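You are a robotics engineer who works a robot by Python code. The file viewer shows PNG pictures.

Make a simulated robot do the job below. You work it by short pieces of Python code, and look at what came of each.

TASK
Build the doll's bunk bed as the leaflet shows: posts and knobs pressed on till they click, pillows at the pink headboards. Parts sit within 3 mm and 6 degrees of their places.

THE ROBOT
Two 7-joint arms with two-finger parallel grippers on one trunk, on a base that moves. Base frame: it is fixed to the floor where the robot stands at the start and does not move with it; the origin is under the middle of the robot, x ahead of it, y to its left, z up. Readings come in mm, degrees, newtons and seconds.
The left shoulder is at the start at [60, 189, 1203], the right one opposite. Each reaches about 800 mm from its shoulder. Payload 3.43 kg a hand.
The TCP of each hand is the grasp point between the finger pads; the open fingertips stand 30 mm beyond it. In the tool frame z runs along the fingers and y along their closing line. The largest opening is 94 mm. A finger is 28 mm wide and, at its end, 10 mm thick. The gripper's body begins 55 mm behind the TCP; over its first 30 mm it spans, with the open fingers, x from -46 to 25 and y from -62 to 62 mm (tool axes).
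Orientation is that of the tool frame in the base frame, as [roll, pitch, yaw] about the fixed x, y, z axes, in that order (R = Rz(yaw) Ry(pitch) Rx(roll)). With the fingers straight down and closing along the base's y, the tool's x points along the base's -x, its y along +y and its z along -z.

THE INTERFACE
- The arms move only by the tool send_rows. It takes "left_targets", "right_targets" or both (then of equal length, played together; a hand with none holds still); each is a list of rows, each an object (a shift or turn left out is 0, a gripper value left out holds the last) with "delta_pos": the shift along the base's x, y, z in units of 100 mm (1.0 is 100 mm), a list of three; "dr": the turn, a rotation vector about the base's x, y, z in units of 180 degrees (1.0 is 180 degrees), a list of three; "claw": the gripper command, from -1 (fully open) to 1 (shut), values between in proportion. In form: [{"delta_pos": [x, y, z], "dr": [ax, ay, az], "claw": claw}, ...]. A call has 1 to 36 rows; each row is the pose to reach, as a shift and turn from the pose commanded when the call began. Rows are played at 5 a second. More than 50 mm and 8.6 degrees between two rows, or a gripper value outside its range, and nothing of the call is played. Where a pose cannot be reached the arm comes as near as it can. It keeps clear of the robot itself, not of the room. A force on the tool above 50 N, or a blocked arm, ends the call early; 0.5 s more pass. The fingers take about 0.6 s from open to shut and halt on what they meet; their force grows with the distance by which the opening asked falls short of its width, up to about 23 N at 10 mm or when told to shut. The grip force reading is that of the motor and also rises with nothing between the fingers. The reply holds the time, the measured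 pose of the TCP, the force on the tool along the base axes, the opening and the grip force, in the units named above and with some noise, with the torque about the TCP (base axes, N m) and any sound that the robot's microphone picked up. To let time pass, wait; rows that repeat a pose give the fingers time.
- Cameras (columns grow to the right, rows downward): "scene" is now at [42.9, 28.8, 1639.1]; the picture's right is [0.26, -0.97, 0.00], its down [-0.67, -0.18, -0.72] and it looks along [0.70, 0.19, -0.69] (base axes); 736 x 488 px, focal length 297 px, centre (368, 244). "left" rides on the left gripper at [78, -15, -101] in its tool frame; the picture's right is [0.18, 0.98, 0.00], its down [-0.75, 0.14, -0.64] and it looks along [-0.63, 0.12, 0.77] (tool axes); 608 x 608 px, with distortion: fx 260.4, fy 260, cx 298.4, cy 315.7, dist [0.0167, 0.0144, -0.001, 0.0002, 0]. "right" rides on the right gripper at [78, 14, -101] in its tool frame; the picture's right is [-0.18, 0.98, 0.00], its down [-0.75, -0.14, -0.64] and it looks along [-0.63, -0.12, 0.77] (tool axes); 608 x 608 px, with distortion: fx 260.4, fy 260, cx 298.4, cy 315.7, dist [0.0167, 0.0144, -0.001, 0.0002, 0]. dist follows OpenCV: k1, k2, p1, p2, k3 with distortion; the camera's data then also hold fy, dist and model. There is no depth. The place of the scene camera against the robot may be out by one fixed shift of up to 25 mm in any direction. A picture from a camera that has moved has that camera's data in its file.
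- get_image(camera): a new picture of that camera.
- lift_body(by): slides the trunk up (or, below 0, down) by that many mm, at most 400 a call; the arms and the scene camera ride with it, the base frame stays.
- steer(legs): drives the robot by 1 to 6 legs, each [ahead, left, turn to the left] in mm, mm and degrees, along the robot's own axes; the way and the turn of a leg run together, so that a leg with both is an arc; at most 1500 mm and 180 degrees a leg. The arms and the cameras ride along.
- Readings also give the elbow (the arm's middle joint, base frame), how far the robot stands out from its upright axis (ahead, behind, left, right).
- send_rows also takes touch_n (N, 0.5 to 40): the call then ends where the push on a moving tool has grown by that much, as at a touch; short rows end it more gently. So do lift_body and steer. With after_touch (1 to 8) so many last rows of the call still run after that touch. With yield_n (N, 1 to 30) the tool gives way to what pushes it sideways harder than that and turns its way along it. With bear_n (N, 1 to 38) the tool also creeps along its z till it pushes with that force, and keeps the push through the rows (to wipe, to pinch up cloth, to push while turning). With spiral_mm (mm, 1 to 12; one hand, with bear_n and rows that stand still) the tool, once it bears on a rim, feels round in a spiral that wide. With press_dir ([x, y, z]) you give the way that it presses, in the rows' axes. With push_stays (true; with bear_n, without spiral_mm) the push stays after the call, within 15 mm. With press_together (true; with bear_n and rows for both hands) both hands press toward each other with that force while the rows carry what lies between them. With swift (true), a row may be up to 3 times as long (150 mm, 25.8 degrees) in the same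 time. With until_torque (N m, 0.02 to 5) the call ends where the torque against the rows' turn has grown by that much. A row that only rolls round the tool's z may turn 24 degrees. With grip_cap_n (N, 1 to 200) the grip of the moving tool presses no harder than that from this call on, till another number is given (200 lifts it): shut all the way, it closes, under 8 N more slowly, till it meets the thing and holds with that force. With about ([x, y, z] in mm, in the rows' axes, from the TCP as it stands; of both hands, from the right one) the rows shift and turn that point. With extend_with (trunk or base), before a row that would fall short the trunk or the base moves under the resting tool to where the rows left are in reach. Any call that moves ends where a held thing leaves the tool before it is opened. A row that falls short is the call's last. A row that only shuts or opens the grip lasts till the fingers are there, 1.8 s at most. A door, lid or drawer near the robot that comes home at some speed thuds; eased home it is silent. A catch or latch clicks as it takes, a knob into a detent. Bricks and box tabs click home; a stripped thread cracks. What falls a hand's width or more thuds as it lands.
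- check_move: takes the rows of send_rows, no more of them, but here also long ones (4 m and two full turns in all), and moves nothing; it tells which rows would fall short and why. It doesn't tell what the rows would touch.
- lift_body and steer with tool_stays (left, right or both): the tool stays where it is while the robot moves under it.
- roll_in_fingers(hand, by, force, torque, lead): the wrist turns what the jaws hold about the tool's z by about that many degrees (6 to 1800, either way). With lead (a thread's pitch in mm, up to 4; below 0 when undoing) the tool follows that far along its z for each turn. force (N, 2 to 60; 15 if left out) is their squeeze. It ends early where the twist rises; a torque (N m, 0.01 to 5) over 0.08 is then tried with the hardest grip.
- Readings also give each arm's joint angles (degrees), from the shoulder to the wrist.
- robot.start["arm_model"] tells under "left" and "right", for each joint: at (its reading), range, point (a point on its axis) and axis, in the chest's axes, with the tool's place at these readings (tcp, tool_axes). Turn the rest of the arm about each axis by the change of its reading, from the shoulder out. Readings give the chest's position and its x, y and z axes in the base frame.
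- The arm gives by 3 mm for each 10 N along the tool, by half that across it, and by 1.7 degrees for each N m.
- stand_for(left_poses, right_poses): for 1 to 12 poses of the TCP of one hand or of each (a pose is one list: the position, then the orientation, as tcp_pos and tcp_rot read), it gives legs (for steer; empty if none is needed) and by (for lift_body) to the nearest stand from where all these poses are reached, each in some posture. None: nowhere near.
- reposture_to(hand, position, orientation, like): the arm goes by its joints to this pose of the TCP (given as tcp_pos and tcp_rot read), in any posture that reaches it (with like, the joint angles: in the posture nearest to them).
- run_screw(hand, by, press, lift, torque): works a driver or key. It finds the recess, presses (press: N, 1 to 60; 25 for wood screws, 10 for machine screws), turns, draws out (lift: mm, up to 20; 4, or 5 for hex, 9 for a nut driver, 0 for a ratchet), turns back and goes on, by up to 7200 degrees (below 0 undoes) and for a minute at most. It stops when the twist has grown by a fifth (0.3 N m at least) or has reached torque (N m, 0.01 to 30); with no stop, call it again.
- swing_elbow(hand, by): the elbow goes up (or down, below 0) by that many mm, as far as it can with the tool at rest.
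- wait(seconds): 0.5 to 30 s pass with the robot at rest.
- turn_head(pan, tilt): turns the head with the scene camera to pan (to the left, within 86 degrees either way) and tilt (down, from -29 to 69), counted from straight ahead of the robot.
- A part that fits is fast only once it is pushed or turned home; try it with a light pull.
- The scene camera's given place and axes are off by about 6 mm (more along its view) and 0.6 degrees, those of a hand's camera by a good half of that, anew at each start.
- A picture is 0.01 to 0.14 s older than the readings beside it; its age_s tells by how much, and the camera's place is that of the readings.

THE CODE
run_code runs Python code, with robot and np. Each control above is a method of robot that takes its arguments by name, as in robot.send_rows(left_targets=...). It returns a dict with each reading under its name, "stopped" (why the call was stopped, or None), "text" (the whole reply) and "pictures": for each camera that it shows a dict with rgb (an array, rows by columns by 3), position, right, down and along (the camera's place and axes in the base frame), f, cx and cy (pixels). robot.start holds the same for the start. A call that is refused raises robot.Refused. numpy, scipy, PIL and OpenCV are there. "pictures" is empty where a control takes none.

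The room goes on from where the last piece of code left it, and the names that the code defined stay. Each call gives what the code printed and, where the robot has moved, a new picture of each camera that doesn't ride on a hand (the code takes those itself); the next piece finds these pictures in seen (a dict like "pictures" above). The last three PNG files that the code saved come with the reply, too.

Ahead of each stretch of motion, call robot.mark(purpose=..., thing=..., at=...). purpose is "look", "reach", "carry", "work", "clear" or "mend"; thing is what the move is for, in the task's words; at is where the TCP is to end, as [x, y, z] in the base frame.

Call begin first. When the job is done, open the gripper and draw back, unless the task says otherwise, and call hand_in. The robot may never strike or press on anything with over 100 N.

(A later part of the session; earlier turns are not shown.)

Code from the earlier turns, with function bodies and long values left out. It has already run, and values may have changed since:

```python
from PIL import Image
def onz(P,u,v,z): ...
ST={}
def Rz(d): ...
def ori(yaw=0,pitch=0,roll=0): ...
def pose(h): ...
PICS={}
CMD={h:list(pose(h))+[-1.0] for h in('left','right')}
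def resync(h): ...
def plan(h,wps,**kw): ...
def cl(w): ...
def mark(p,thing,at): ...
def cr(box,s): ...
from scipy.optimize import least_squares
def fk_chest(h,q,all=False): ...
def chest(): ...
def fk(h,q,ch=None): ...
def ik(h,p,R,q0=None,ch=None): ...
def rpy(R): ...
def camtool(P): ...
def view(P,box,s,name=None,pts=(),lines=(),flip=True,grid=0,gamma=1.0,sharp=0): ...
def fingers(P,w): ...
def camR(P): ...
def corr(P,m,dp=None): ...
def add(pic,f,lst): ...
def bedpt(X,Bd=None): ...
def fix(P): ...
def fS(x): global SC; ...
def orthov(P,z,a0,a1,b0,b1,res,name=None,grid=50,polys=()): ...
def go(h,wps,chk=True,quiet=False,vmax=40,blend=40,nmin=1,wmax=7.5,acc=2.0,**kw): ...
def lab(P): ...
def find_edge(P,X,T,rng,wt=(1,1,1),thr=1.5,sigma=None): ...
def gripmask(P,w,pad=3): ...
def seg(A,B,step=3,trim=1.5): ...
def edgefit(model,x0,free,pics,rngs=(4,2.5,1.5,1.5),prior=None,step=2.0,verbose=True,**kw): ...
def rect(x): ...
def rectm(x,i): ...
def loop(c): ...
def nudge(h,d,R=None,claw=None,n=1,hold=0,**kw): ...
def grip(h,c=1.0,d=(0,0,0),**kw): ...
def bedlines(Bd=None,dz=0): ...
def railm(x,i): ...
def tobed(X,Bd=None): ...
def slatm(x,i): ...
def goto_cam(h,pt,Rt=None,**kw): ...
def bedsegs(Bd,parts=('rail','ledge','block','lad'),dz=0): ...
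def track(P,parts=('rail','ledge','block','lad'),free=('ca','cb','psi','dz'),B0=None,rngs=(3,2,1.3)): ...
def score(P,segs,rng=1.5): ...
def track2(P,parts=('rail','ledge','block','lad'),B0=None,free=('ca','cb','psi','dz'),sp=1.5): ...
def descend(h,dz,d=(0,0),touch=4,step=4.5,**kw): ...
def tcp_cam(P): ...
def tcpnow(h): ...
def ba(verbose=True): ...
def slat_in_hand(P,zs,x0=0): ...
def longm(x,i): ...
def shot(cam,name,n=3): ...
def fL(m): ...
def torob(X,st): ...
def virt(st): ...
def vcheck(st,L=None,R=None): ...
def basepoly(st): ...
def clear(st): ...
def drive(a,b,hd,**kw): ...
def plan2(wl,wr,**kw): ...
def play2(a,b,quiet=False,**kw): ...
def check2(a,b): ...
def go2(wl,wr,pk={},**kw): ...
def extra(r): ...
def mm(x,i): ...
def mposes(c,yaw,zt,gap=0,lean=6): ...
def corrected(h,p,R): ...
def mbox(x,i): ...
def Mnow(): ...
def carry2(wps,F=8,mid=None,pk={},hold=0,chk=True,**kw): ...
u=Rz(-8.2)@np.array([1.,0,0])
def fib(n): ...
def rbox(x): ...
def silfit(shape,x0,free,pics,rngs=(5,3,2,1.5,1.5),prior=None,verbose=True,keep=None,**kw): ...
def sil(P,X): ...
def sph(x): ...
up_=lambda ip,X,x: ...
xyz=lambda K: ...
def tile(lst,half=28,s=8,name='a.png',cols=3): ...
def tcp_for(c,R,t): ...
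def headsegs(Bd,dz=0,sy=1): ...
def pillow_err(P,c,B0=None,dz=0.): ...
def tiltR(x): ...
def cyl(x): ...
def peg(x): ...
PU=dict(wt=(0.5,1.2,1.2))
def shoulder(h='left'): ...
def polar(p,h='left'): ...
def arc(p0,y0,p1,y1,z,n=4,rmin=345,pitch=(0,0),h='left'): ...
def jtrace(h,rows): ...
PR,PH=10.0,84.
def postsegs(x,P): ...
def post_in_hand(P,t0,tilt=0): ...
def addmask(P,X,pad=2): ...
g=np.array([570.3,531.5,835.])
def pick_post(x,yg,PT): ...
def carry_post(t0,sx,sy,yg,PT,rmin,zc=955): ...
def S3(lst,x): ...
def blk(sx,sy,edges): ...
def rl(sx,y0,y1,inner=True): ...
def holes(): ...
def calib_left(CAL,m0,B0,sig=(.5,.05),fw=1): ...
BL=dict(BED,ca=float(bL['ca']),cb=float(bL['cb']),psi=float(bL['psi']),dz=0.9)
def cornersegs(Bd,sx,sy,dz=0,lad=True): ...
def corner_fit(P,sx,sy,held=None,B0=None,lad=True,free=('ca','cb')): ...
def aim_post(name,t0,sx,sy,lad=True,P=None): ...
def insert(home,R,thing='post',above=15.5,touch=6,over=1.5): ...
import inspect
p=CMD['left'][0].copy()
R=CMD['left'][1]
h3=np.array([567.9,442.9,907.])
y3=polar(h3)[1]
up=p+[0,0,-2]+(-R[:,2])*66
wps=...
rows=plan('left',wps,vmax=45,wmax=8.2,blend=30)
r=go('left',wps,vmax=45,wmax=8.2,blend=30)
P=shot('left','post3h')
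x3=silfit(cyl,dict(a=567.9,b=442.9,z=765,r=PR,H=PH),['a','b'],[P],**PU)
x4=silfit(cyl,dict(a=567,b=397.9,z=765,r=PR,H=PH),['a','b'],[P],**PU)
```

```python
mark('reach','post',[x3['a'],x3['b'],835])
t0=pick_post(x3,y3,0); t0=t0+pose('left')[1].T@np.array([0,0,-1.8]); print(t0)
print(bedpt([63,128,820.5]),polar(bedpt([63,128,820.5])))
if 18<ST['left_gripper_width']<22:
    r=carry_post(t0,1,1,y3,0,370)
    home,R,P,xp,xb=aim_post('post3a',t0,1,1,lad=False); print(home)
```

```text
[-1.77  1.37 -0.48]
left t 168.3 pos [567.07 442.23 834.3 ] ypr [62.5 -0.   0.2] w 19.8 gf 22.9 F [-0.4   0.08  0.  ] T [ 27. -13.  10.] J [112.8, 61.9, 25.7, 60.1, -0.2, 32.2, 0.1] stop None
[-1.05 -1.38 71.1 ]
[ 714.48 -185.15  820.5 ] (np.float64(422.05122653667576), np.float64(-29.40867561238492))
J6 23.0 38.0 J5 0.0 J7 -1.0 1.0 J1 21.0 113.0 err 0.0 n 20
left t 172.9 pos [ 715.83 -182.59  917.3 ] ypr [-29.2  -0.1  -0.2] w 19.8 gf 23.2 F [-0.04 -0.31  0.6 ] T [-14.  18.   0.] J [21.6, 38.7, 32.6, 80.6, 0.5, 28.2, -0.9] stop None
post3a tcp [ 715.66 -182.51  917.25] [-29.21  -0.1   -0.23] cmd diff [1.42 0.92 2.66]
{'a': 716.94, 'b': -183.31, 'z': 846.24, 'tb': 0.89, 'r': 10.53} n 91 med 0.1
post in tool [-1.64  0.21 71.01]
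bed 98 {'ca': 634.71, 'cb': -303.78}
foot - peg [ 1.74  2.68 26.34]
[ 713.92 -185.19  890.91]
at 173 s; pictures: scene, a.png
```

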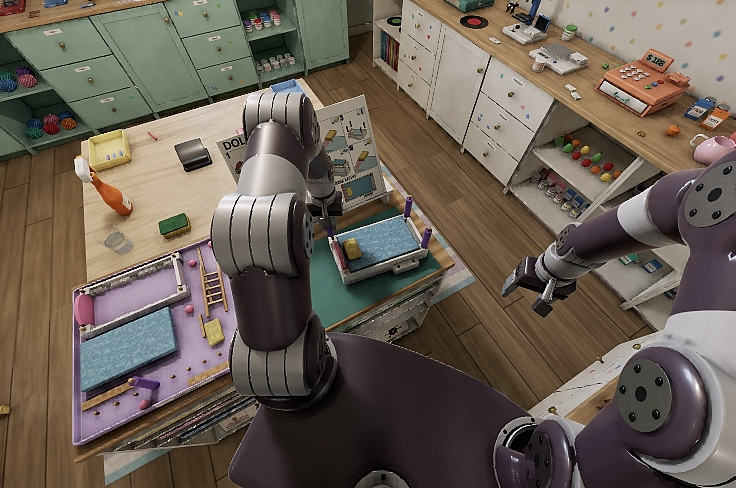

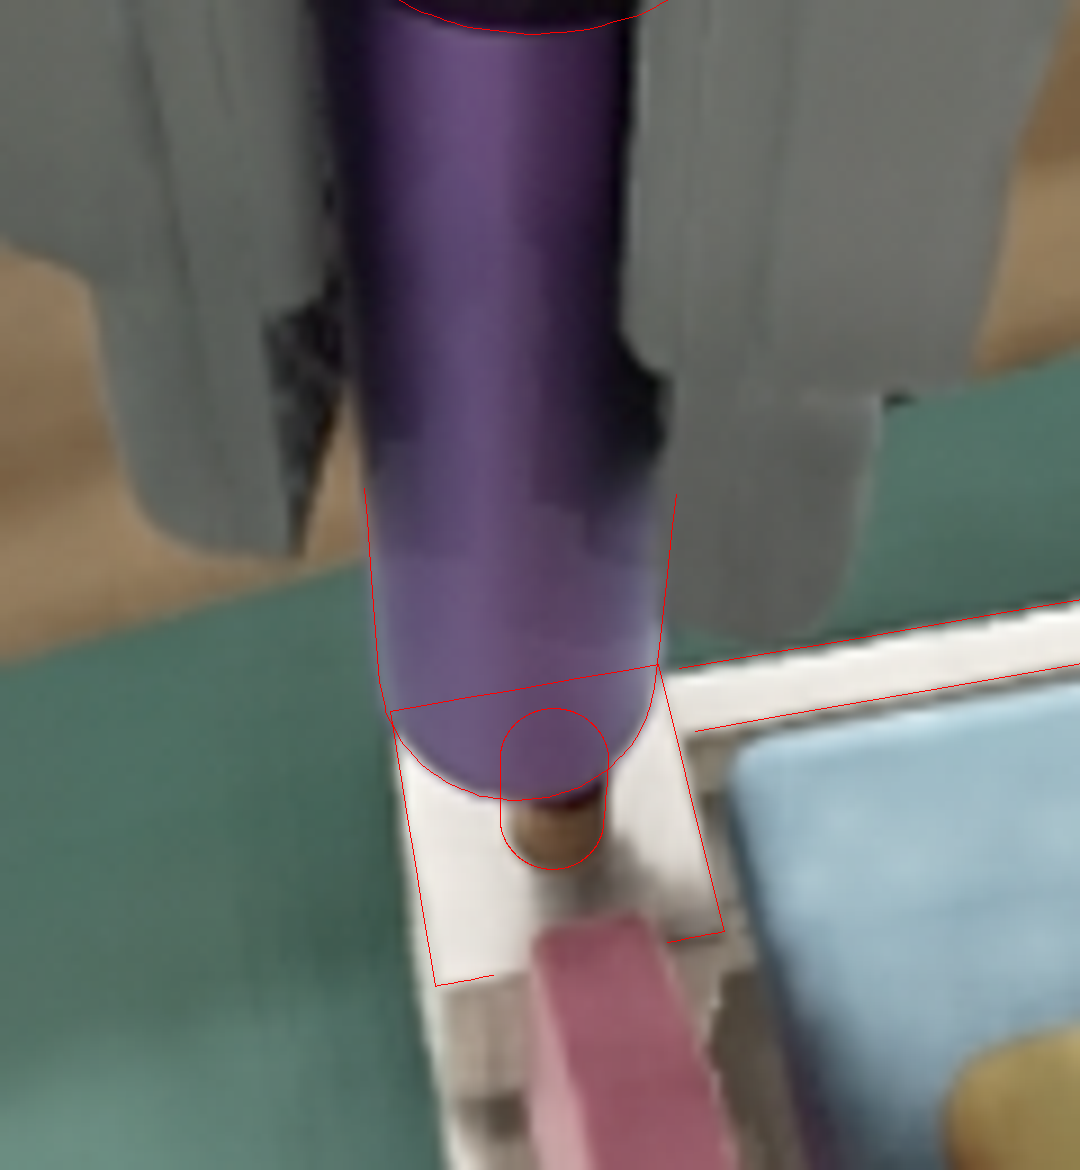

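```python
r,e=insert(home,ori(-29.4),'post',above=15.5,touch=11,over=3.5)
print(r['text'][:600])
```

```text
above [-1.56 -0.58 15.24]
above [ 0.06  0.48 14.65]
left t 176.8 pos [ 712.47 -184.97  891.2 ] ypr [-29.8   0.2   0.1] w 19.8 gf 23.0 F [-0.92  4.32  8.2 ] T [169.  96.  30.] J [20.9, 42.8, 33.4, 78.1, -0.1, 25.6, -0.2] stop None
  >> heard: snap
down [-1.28  0.11 -0.07]
time_s: 176.8
left_tcp_pos: [722.2, 142.3, 891.2]
left_tcp_rot: [179.9, 0.2, 175.9]
left_ft_force: [-2.7, 3.5, 8.2]
left_ft_torque: [0.11, 0.16, 0.03]
left_gripper_width: 19.8
left_gripper_force: 23.0
left_joint angles: [20.9, 42.8, 33.4, 78.1, -0.1, 25.6, -0.2]
left_elbow: [575.4, 153.2, 1321.9]
right_tcp_pos: [447.6, -306.2, 987.5]
right_tcp_rot: [179.7, 0.8, 155.6]
right_ft_force: [0.4, -0.1, 0.1]
right_ft_torque: [0.0, 0.01, 0.03]
right_gripper_width: 66.0
right_gripper_force: 0.1
right_joint angles: [-0.5, 21.8, 25.2, 112.4, 0.8, 19.8, -0.6]
right_elbow: [329.6, -254.6, 1435.1]
left joint
at 177 s; pictures: scene
```

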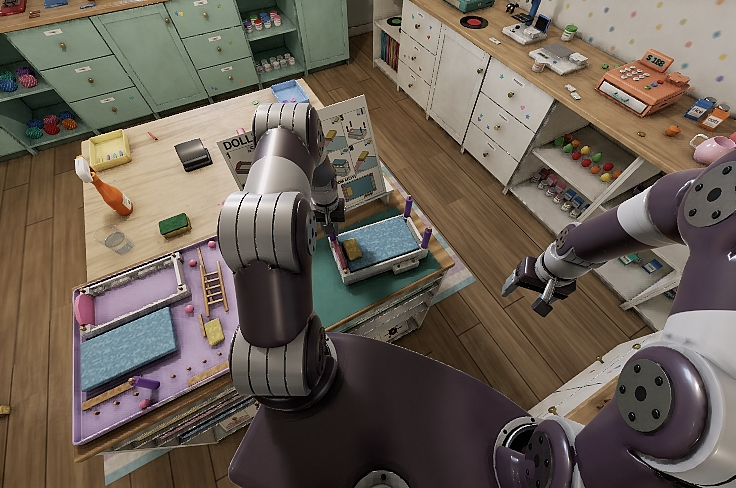

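```python
r=nudge('left',[0,0,6.5],n=2,hold=1)
pg=bedpt([-63,128,820.5]); print(pg,polar(pg))
for PT in (0,-6,-10):
    for z in (955,915,890):
        q,e=ik('left',np.r_[pg[:2],z],ori(polar(pg)[1],PT),np.array(ST['left_joint angles'])); print(PT,z,q.round(),round(e,1))
    q,e=ik('left',np.array([568,398,835.]),ori(polar([568,398,835.])[1],PT),np.array([110,61.9,25.7,60.1,0,32,0.])); print(PT,'pick',q.round(),round(e,1))
```

```text
left t 177.7 pos [ 713.7  -186.78  892.1 ] ypr [-29.7   0.3   0. ] w 19.8 gf 22.9 F [ 2.48  1.69 -4.3 ] T [ 145. -136.   10.] J [20.7, 42.2, 33.5, 78.6, -0.3, 25.3, 0.3] stop None
[ 589.75 -167.28  820.5 ] (np.float64(305.3967232572637), np.float64(-37.88533929350141))
0 955 [ 13.  17.  40. 107.   0.  16.  -0.] 0.0
0 915 [ 13.  23.  43. 103.   0.  10.  -0.] 0.0
0 890 [ 13.  27.  45. 100.   0.   8.  -0.] 0.0
0 pick [110.  55.  31.  69.   0.  25.  -0.] 0.0
-6 955 [ 13.  20.  38. 103.   0.  24.  -0.] 0.0
-6 915 [ 13.  26.  41. 100.   0.  19.  -0.] 0.0
-6 890 [13. 31. 42. 97.  0. 17. -0.] 0.0
-6 pick [110.  59.  27.  65.   0.  35.  -0.] 0.0
-10 955 [ 13.  23.  36. 101.   0.  30.  -0.] 0.0
-10 915 [13. 29. 39. 97.  0. 25. -0.] 0.0
-10 890 [13. 33. 40. 94.  0. 23. -0.] 0.0
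-10 pick [110.  62.  25.  61.   0.  42.  -0.] 0.0
at 178 s; pictures: scene
```

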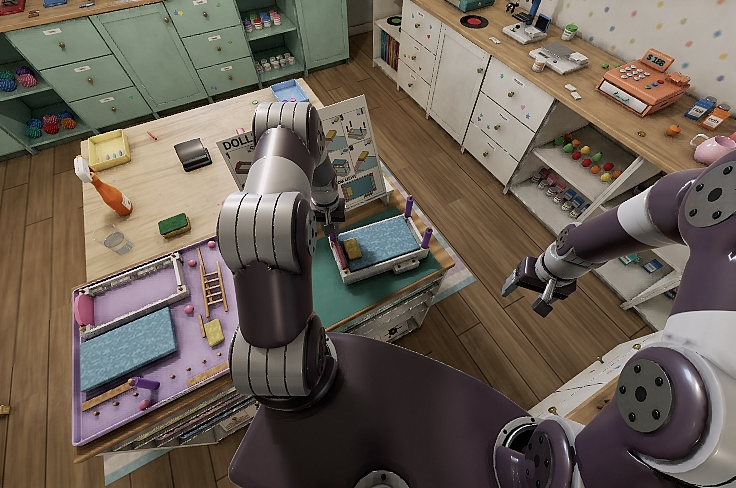

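```python
p=CMD['left'][0].copy(); up=p+[0,0,62]
mark('clear','post',up)
r=grip('left',cl(38),(0,0,-3),quiet=True)
h4=np.array([568.,398,907.]); y4=polar(h4)[1]; PT=-6; R4=ori(y4,PT); h4=h4-R4[:,2]*0
mark('reach','post',[568,398,835])
wps=[(up,None),(np.array([715,-60,957.]),ori(-12,-1)),(np.array([670,200,957.]),ori(30,-4)),(np.array([577,385,945.]),R4),(h4,None)]
rows=plan('left',wps,vmax=45,wmax=8.2,blend=30); jtrace('left',rows)
r=go('left',wps,vmax=45,wmax=8.2,blend=30)
P=shot('left','post4h')
x4=silfit(cyl,dict(a=567,b=397.9,z=765,r=PR,H=PH),['a','b'],[P],**PU)
view(P,(104,104,504,504),2.4,'a.png',lines=[sil(P,cyl(x4))])
```

```text
J6 25.0 40.0 J5 1.0 J7 -0.0 1.0 J1 21.0 110.0 err 0.0 n 17
left t 182.7 pos [566.36 400.4  910.8 ] ypr [59.6 -6.1 -0.2] w 38.0 gf 0.1 F [ 0.68 -0.44 -0.1 ] T [-49. -10.  30.] J [110.5, 46.9, 27.6, 71.9, 0.4, 39.5, -0.8] stop None
post4h tcp [566.71 399.98 910.36] [59.61 -6.11 -0.25] cmd diff [-1.29  1.98  3.36]
{'a': 567.88, 'b': 398.58} n 98 med 0.38
at 183 s; pictures: scene, a.png
```

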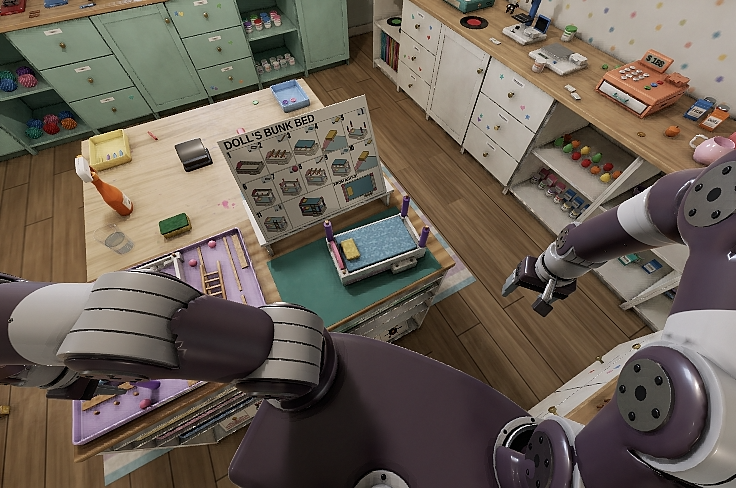

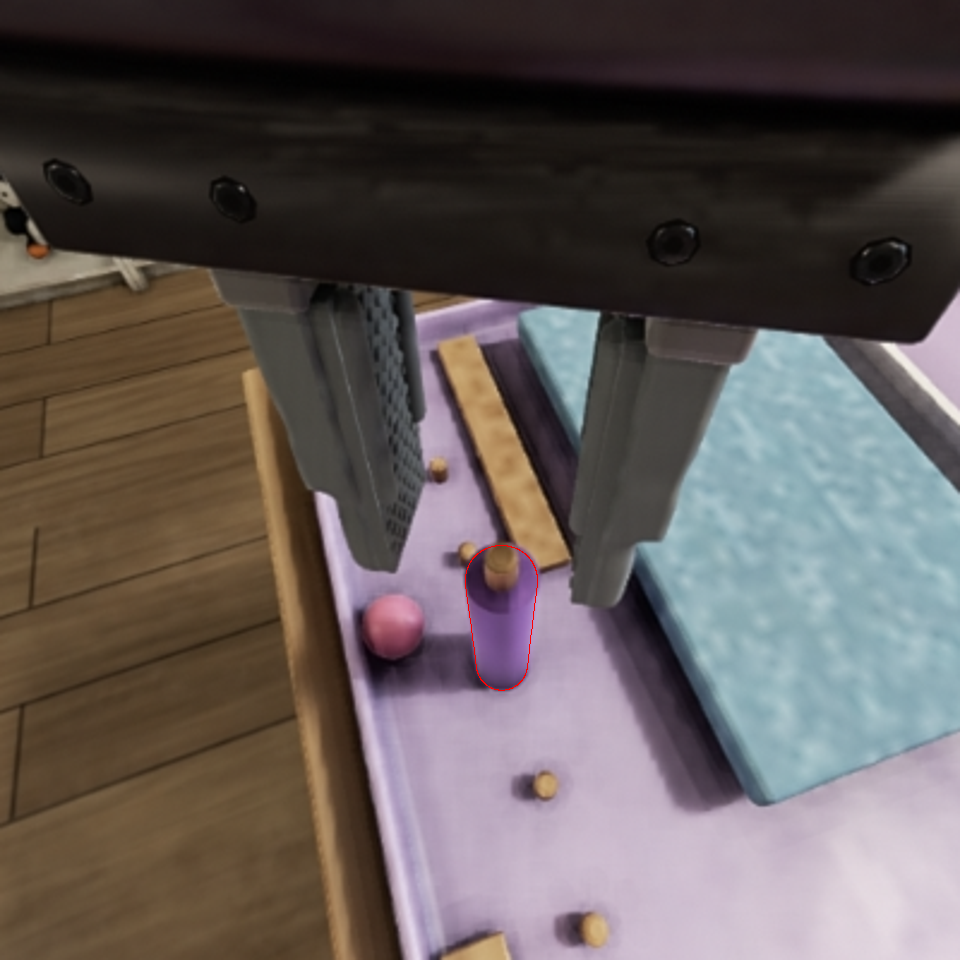

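```python
S=shot('scene','sc_post3',n=6)
print([k for k in PICS])
def postlines(Bd,P,cs=((-1,-1),(1,-1),(1,1))):
    return [sil(P,cyl(dict(zip('abz',bedpt([sx*63,sy*128,820.],Bd)),r=PR,H=PH))) for sx,sy in cs]
view(S,(300,170,470,310),6,'a.png',flip=False,lines=list(bedlines(BL))+postlines(BL,S))
```

```text
['S0', 'L0', 'R0', 'S1', 'L1', 'R1', 'R2', 'S2', 'R3', 'R4', 'R5', 'R6', 'R7', 'R8', 'R9', 'R10', 'R11', 'R12', 'R13', 'R14', 'R15', 'R16', 'R17', 'S3', 'R18', 'R19', 'R20', 'R21', 'R22', 'R23', 'R24', 'R25', 'S4', 'S5', 'L2', 'R26', 'L3', 'R27', 'L4', 'R28', 'L5', 'R29', 'R30', 'L6', 'R31', 'L7', 'L8', 'L9', 'L10', 'L11', 'L12', 'L13', 'L14', 'L15', 'L16', 'L17', 'L18', 'L19', 'post3h', 'post3a', 'post4h', 'sc_post3']
at 183 s; pictures: a.png
```

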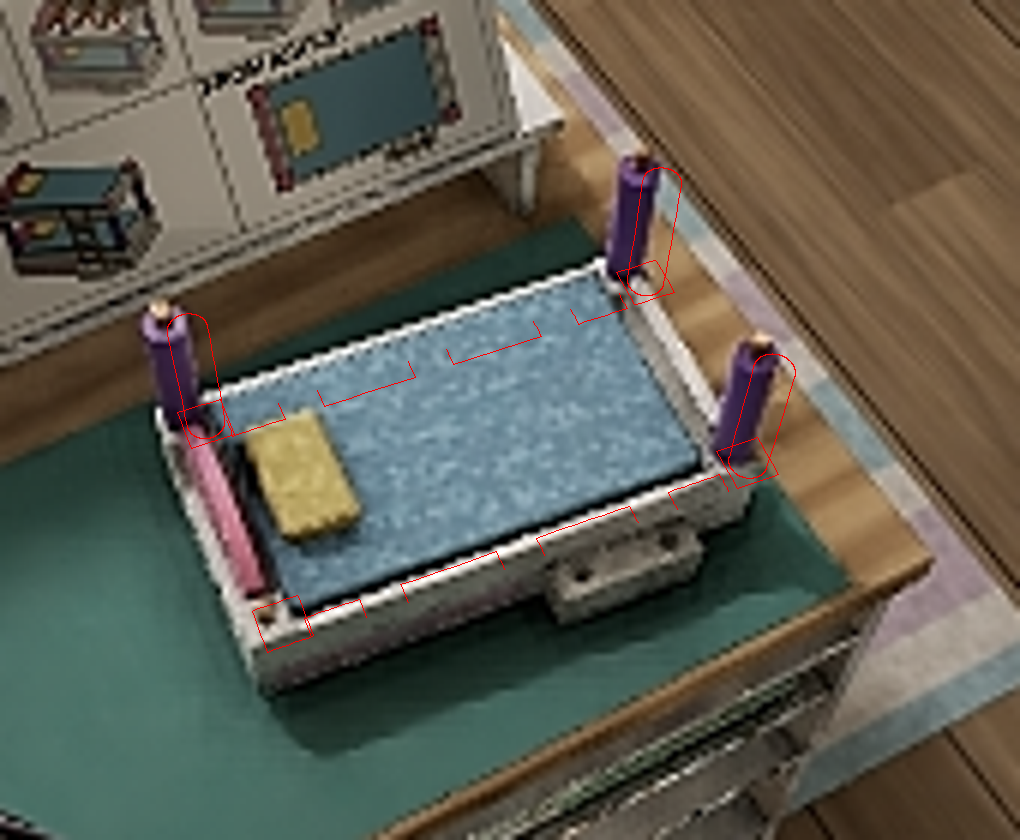

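```python
print(PU)
res={}
for sx,sy in((-1,-1),(1,-1),(1,1)):
    c=bedpt([sx*63,sy*128,820.],BL)
    x=silfit(cyl,dict(a=c[0]+4,b=c[1]+11,z=820,r=PR,H=PH),['a','b'],[S],rngs=(3,2,1.5,1.2),**PU); res[sx,sy]=xyz(x); print(xyz(x)-c)
A=np.array([[sx*63,sy*128] for sx,sy in res]); Bm=np.array([v[:2] for v in res.values()])
f=lambda v:((Rz(v[2])[:2,:2]@A.T).T+v[:2]-Bm).ravel()
s=least_squares(f,[634,-303,-8]); print(s.x,s.fun)
BS=dict(BL,ca=s.x[0],cb=s.x[1],psi=s.x[2])
im1=view(S,(300,170,470,310),5,flip=False,lines=list(bedlines(BS))+postlines(BS,S))
S5=fix(PICS['S5']); print(S5['position'],S['position'])
im2=view(S5,(300,170,470,310),5,flip=False,lines=list(bedlines(BL)))
im=Image.new('RGB',(im1.width*2,im1.height)); im.paste(im1,(0,0)); im.paste(im2,(im1.width,0)); im.save('a.png')
```

```text
{'wt': (0.5, 1.2, 1.2)}
{'a': 564.44, 'b': -417.81} n 34 med 0.08
[11.02  3.4   0.  ]
{'a': 692.37, 'b': -433.71} n 34 med 0.18
[14.21  5.35  0.  ]
{'a': 725.75, 'b': -177.64} n 33 med 0.18
[11.33  8.    0.  ]
[ 645.62 -298.     -7.52] [ 1.96  1.15 -1.05  0.56 -0.92 -1.71]
[ 181.62  125.97 1608.48] [ 214.37  -40.28 1614.38]
at 183 s; pictures: a.png
```

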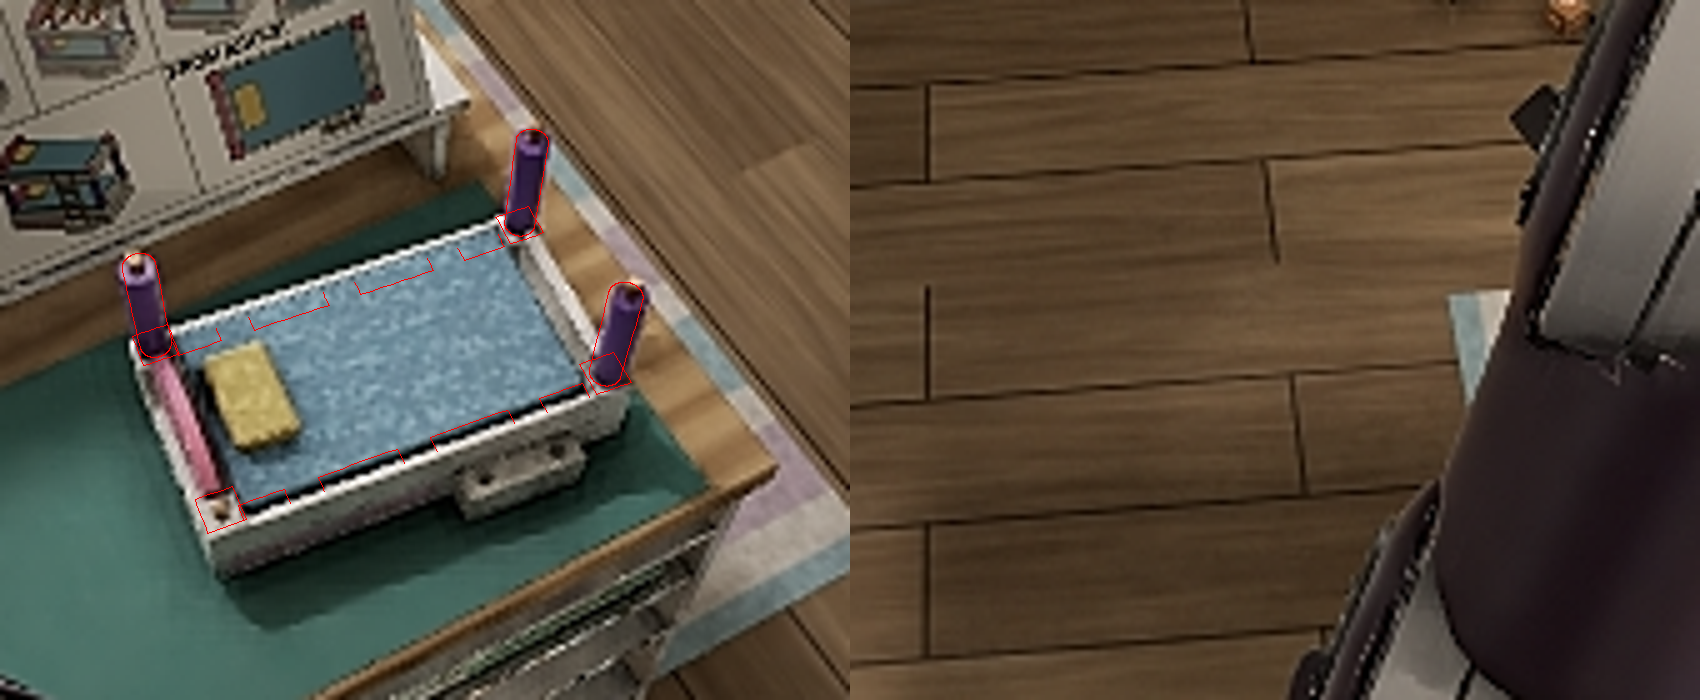

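```python
mark('reach','post',[x4['a'],x4['b'],835])
t0=pick_post(x4,y4,PT); t0=t0+pose('left')[1].T@np.array([0,0,-1.8]); print(t0)
assert 18<ST['left_gripper_width']<22
Bg=dict(BL,ca=640.,cb=-296.,psi=-7.8)
resync('left'); p=CMD['left'][0]; pg=bedpt([-63,128,820.5],Bg); yp=polar(pg)[1]; Rp=ori(yp,PT); tg=pg+[0,0,38]-Rp@t0
wps=[(p+[0,0,955-p[2]],None)]+arc(p,y4,tg,yp,958,rmin=315,pitch=(PT,PT))+[(np.r_[tg[:2],955],Rp),(tg,None)]
for w in wps: print(w[0])
rows=plan('left',wps,vmax=45,wmax=8.2,blend=20); Q=jtrace('left',rows)
assert Q[:,5].min()>12
mark('carry','post',tg-[0,0,38]); r=go('left',wps,vmax=45,wmax=8.2,blend=20)
P=shot('left','post4a')
view(P,(104,104,504,504),2.4,'a.png',lines=list(bedlines(Bg)))
```

```text
[ 0.01 -1.53 -1.51]
left t 185.0 pos [566.2  399.59 833.  ] ypr [59.6 -5.9 -0.2] w 19.8 gf 22.5 F [ 0.42 -1.2   2.5 ] T [-36.  -5. -30.] J [110.3, 59.0, 28.0, 64.3, 0.3, 34.4, -0.6] stop None
[-6.93 -1.2  69.76]
[566.2  399.59 955.  ]
[573.64 259.72 958.  ]
[637.54 143.33 958.  ]
[656.98 -32.02 958.  ]
[ 595.99 -159.9   955.  ]
[ 595.99 -159.9   928.6 ]
J6 21.0 41.0 J5 0.0 J7 -1.0 0.0 J1 14.0 110.0 err 0.0 n 18
left t 189.2 pos [ 600.79 -161.29  926.7 ] ypr [-36.2  -6.1   0.1] w 19.8 gf 22.7 F [-0.18  0.09 -0.2 ] T [-18. -14. -10.] J [14.5, 24.6, 40.8, 98.9, -0.2, 21.6, -0.1] stop None
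post4a tcp [ 600.74 -161.34  926.5 ] [-36.21  -6.06   0.08] cmd diff [ 4.75 -1.44 -2.1 ]
at 189 s; pictures: scene, a.png
```

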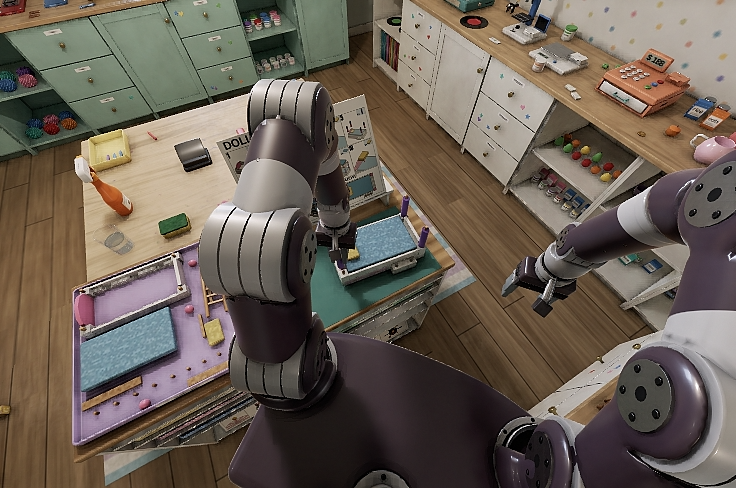

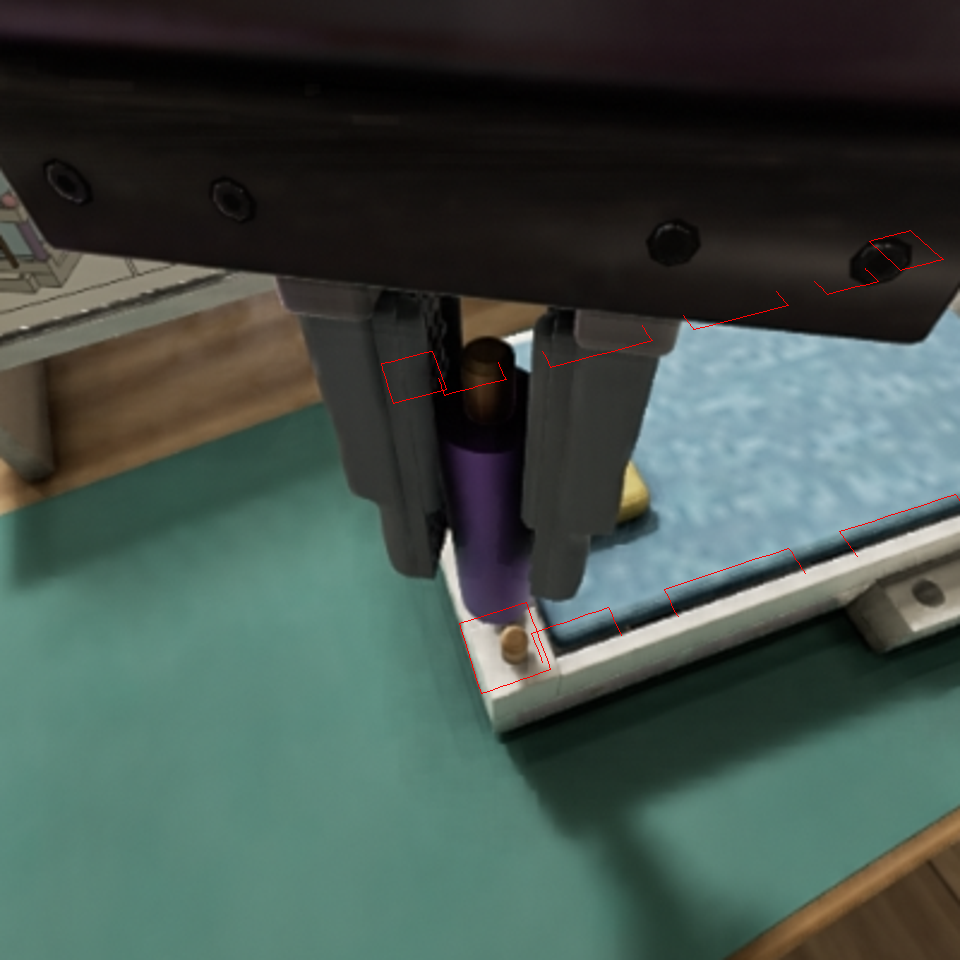

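```python
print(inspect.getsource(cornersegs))
xp=post_in_hand(P,t0)
u=607-np.array([104+514/2.4,104+655/2.4]); g=onz(P,u,820.); print(g)
def bfrom(pg,psi): 
    c=pg[:2]-(Rz(psi)@[-63,128,0])[:2]; return dict(BL,ca=c[0],cb=c[1],psi=psi)
out=[]
Q=addmask(P,cyl(xp))
for psi in(-9,-8,-7,-6):
    x=corner_fit(P,-1,1,cyl(xp),B0=bfrom(g,psi),lad=True,free=('ca','cb','psi')); out.append((score(Q,cornersegs(x,-1,1,x['dz'])),x))
xb=max(out,key=lambda t:t[0])[1]
pg=bedpt([-63,128,819+xb['dz']],xb); print(pg,xyz(xp)-pg)
view(P,(250,260,560,430),4.5,'a.png',gamma=.8,lines=[list(s) for s in postsegs(xp,P)+cornersegs(xb,-1,1,xb['dz'])]+[sil(P,peg(dict(a=pg[0],b=pg[1],z=pg[2],r=4.4,H=13,c=1.3)))])
```

```text
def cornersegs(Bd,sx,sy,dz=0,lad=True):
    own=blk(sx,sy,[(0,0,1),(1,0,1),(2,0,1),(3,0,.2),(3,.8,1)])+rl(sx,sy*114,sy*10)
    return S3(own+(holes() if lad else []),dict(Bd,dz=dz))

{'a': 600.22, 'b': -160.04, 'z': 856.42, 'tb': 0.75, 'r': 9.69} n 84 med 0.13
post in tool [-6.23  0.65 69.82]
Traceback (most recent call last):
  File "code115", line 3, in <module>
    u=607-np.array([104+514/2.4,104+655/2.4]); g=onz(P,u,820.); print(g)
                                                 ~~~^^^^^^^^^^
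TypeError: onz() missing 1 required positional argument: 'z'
at 189 s; pictures: none, as the robot has not moved
```

```python
u=607-np.array([104+514/2.4,104+655/2.4]); g=onz(P,u[0],u[1],820.); print(g)
def bfrom(pg,psi): 
    c=pg[:2]-(Rz(psi)@[-63,128,0])[:2]; return dict(BL,ca=c[0],cb=c[1],psi=psi)
out=[]
Q=addmask(P,cyl(xp))
for psi in(-9,-8,-7,-6):
    x=corner_fit(P,-1,1,cyl(xp),B0=bfrom(g,psi),lad=True,free=('ca','cb','psi')); out.append((score(Q,cornersegs(x,-1,1,x['dz'])),x))
xb=max(out,key=lambda t:t[0])[1]
pg=bedpt([-63,128,819+xb['dz']],xb); print(pg,xyz(xp)-pg)
view(P,(250,260,560,430),4.5,'a.png',gamma=.8,lines=[list(s) for s in postsegs(xp,P)+cornersegs(xb,-1,1,xb['dz'])]+[sil(P,peg(dict(a=pg[0],b=pg[1],z=pg[2],r=4.4,H=13,c=1.3)))])
```

```text
[ 590.34 -162.11  820.  ]
bed 85 {'ca': 632.05, 'cb': -295.0, 'psi': -7.85}
bed 141 {'ca': 638.91, 'cb': -297.66, 'psi': -6.91}
bed 142 {'ca': 638.91, 'cb': -297.65, 'psi': -6.92}
bed 143 {'ca': 638.9, 'cb': -297.66, 'psi': -6.92}
[ 591.78 -163.    819.9 ] [ 8.44  2.96 36.52]
at 189 s; pictures: a.png
```

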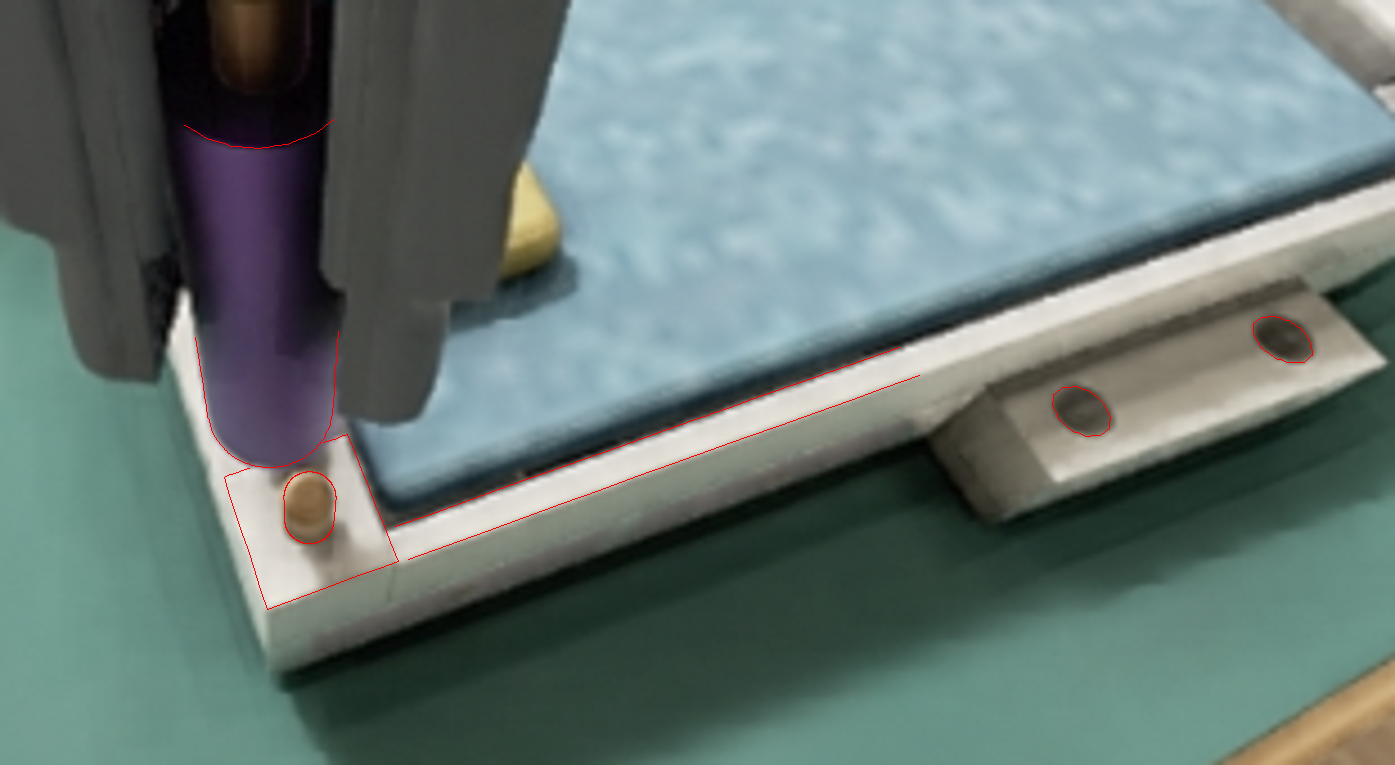

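```python
BL=dict(xb); p,R=P['tcpc']; t0=np.array([-6.7,0.5,69.8]); Rp=ori(-36.2,PT)
home=pg-Rp@t0
pc,Rc=corrected('left',home+[0,0,16],Rp); pc=home+[0,0,16]+0.5*(pc-home-[0,0,16])
r=go('left',[(pc+[0,0,18],Rc),(pc,Rc)],vmax=12,acc=1,blend=6)
home,R,P,xp,xb=aim_post('post4b',t0,-1,1,lad=True); print(home)
```

```text
left t 190.6 pos [ 592.57 -164.99  906.6 ] ypr [-36.2  -6.1   0.1] w 19.8 gf 23.6 F [ 0.01 -0.89 -0.7 ] T [ 9. 18. 20.] J [13.1, 27.4, 42.2, 97.6, 0.1, 18.8, 0.9] stop None
post4b tcp [ 592.62 -165.21  906.31] [-36.21  -6.1    0.08] cmd diff [ 3.   -2.15 -0.76]
{'a': 591.99, 'b': -163.87, 'z': 836.22, 'tb': 0.92, 'r': 9.82} n 89 med 0.29
post in tool [-6.16  0.6  69.83]
bed 134 {'ca': 638.35, 'cb': -297.63}
foot - peg [ 0.76 -0.9  16.32]
[ 591.87 -164.3   889.99]
at 191 s; pictures: scene, a.png
```

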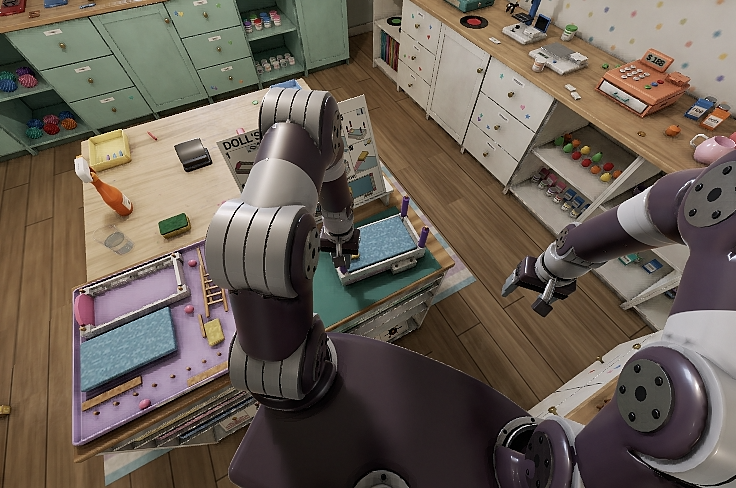

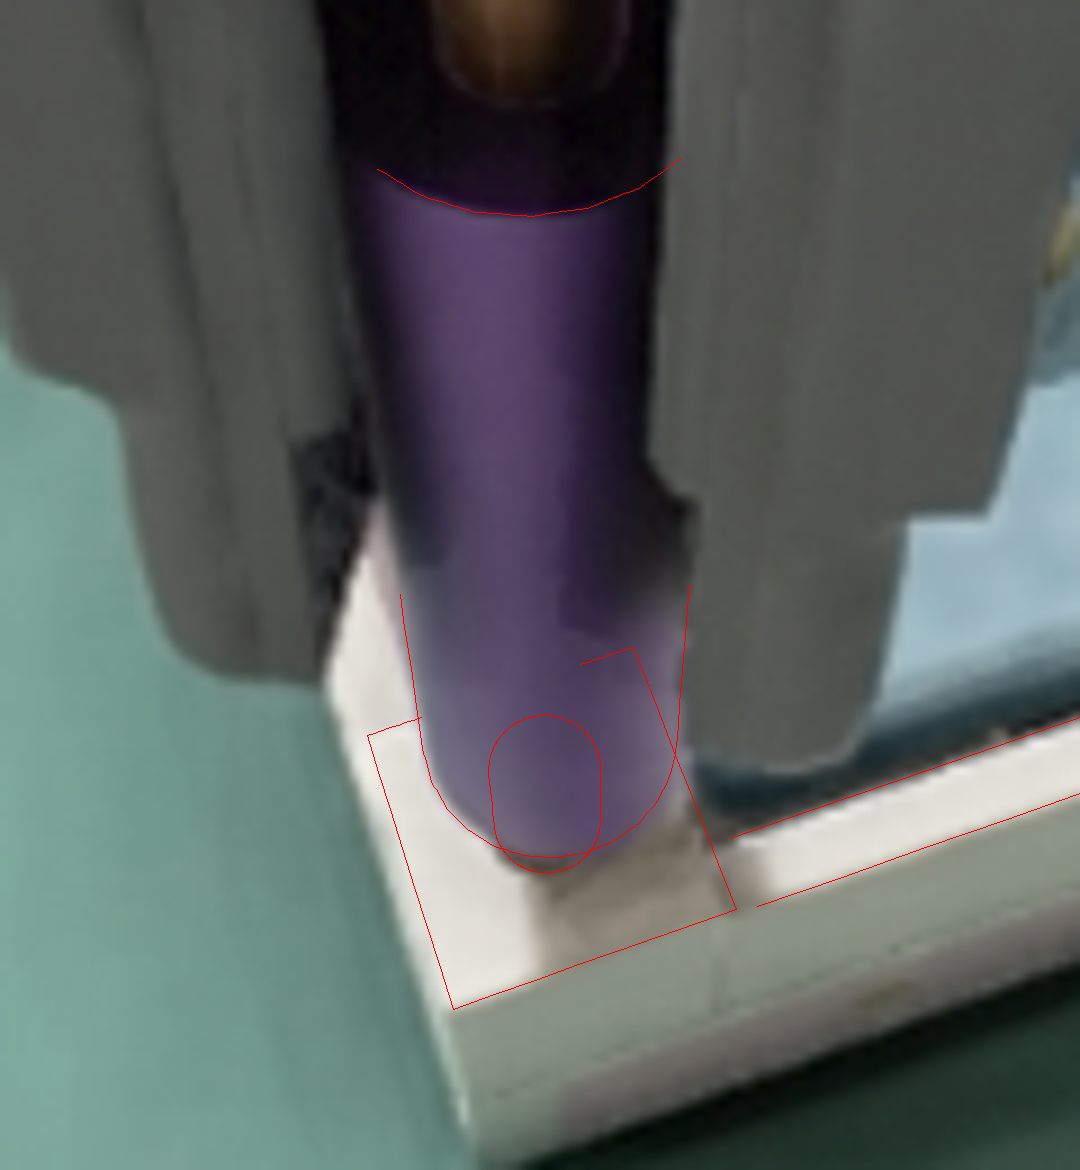

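```python
e=tcpnow('left')[0]-home; print(e)
mark('work','post',home)
r=descend('left',e[2]+3.5,-e[:2]*1.0,touch=11,step=2.5); e=tcpnow('left')[0]-home; print('down',e)
```

```text
[ 0.76 -0.9  16.32]
left t 192.6 pos [ 590.78 -162.02  889.  ] ypr [-36.2  -6.    0.1] w 19.8 gf 23.1 F [-0.59  6.61  7.9 ] T [-34. -94.  10.] J [13.3, 30.1, 43.3, 96.0, 0.1, 16.6, 0.8] stop None
  >> heard: snap
down [-0.41  2.32 -1.06]
at 193 s; pictures: scene
```

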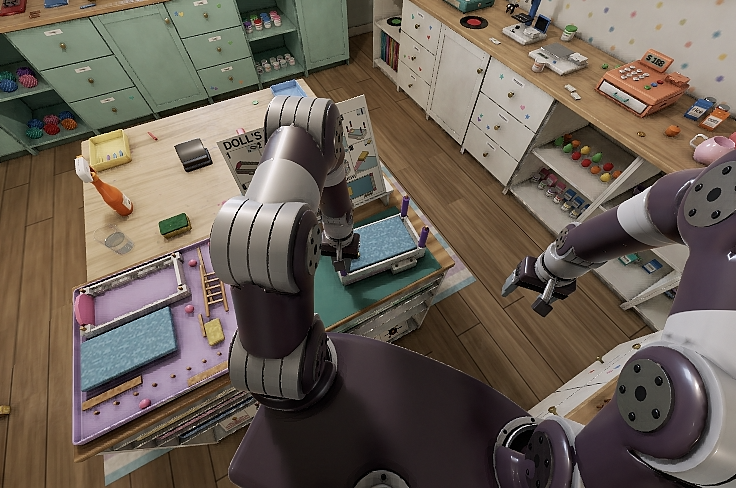

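```python
print(CMD['left'][0],pose('left')[0])
r=nudge('left',[1.0,1.8,5.5],n=2,hold=1)
```

```text
[ 588.87 -162.15  887.25] [ 590.78 -162.02  889.  ]
left t 193.3 pos [ 593.92 -162.42  891.2 ] ypr [-36.3  -6.3   0.1] w 19.8 gf 23.8 F [ 0.18 -0.31 -4.9 ] T [ -9. -18. -70.] J [13.5, 29.7, 43.1, 96.3, -0.2, 16.9, 0.8] stop None
at 193 s; pictures: scene
```

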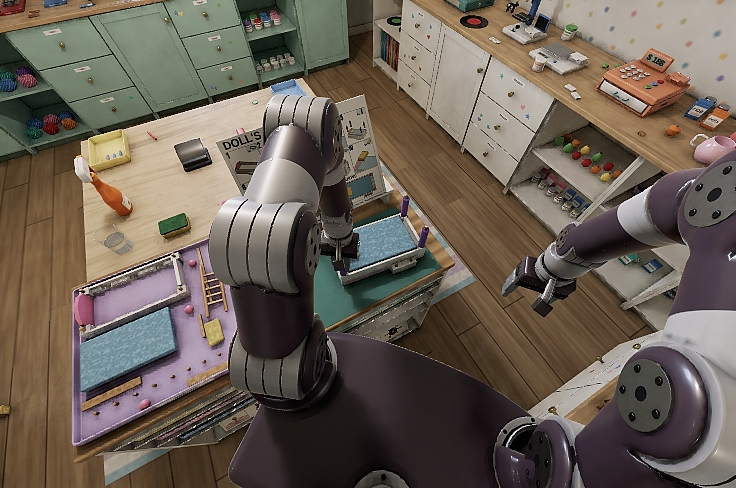

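```python
p=CMD['left'][0].copy()
mark('clear','post',p+[0,0,80])
r=grip('left',cl(40),(-0.8,0,-3.5))
r=go('left',[(CMD['left'][0]+[0,0,85],None)],vmax=35)
P=shot('left','post4c')
Bq=track2(P,parts=('rail','lad'),B0=BL,free=('ca','cb','psi'),sp=2)
view(P,(104,154,604,504),2.6,'a.png',lines=[list(s) for s in bedsegs(Bq,('rail','lad'),Bq['dz'])]+postlines(Bq,P,((-1,-1),(1,-1),(1,1),(-1,1))))
```

```text
left t 194.1 pos [ 592.34 -162.    889.9 ] ypr [-36.2  -6.3   0.1] w 40.1 gf 0.1 F [ 0.68 -0.88 -0.6 ] T [ 9. 18.  0.] J [13.5, 30.0, 43.2, 96.1, -0.2, 16.7, 0.9] stop None
left t 195.3 pos [ 591.57 -160.85  972.2 ] ypr [-36.2  -6.2   0.2] w 40.1 gf 0.0 F [-0.22 -0.23 -0.6 ] T [18. 14.  0.] J [13.6, 16.9, 38.2, 104.0, -0.2, 26.8, 0.7] stop None
post4c tcp [ 592.   -160.69  972.22] [-36.2   -6.16   0.2 ] cmd diff [ 2.94 -0.33 -2.03]
[219, 219, 219, 219, 218, 218, 218, 218, 218] {'ca': 638.64, 'cb': -296.14, 'psi': -6.94}
at 195 s; pictures: scene, a.png
```

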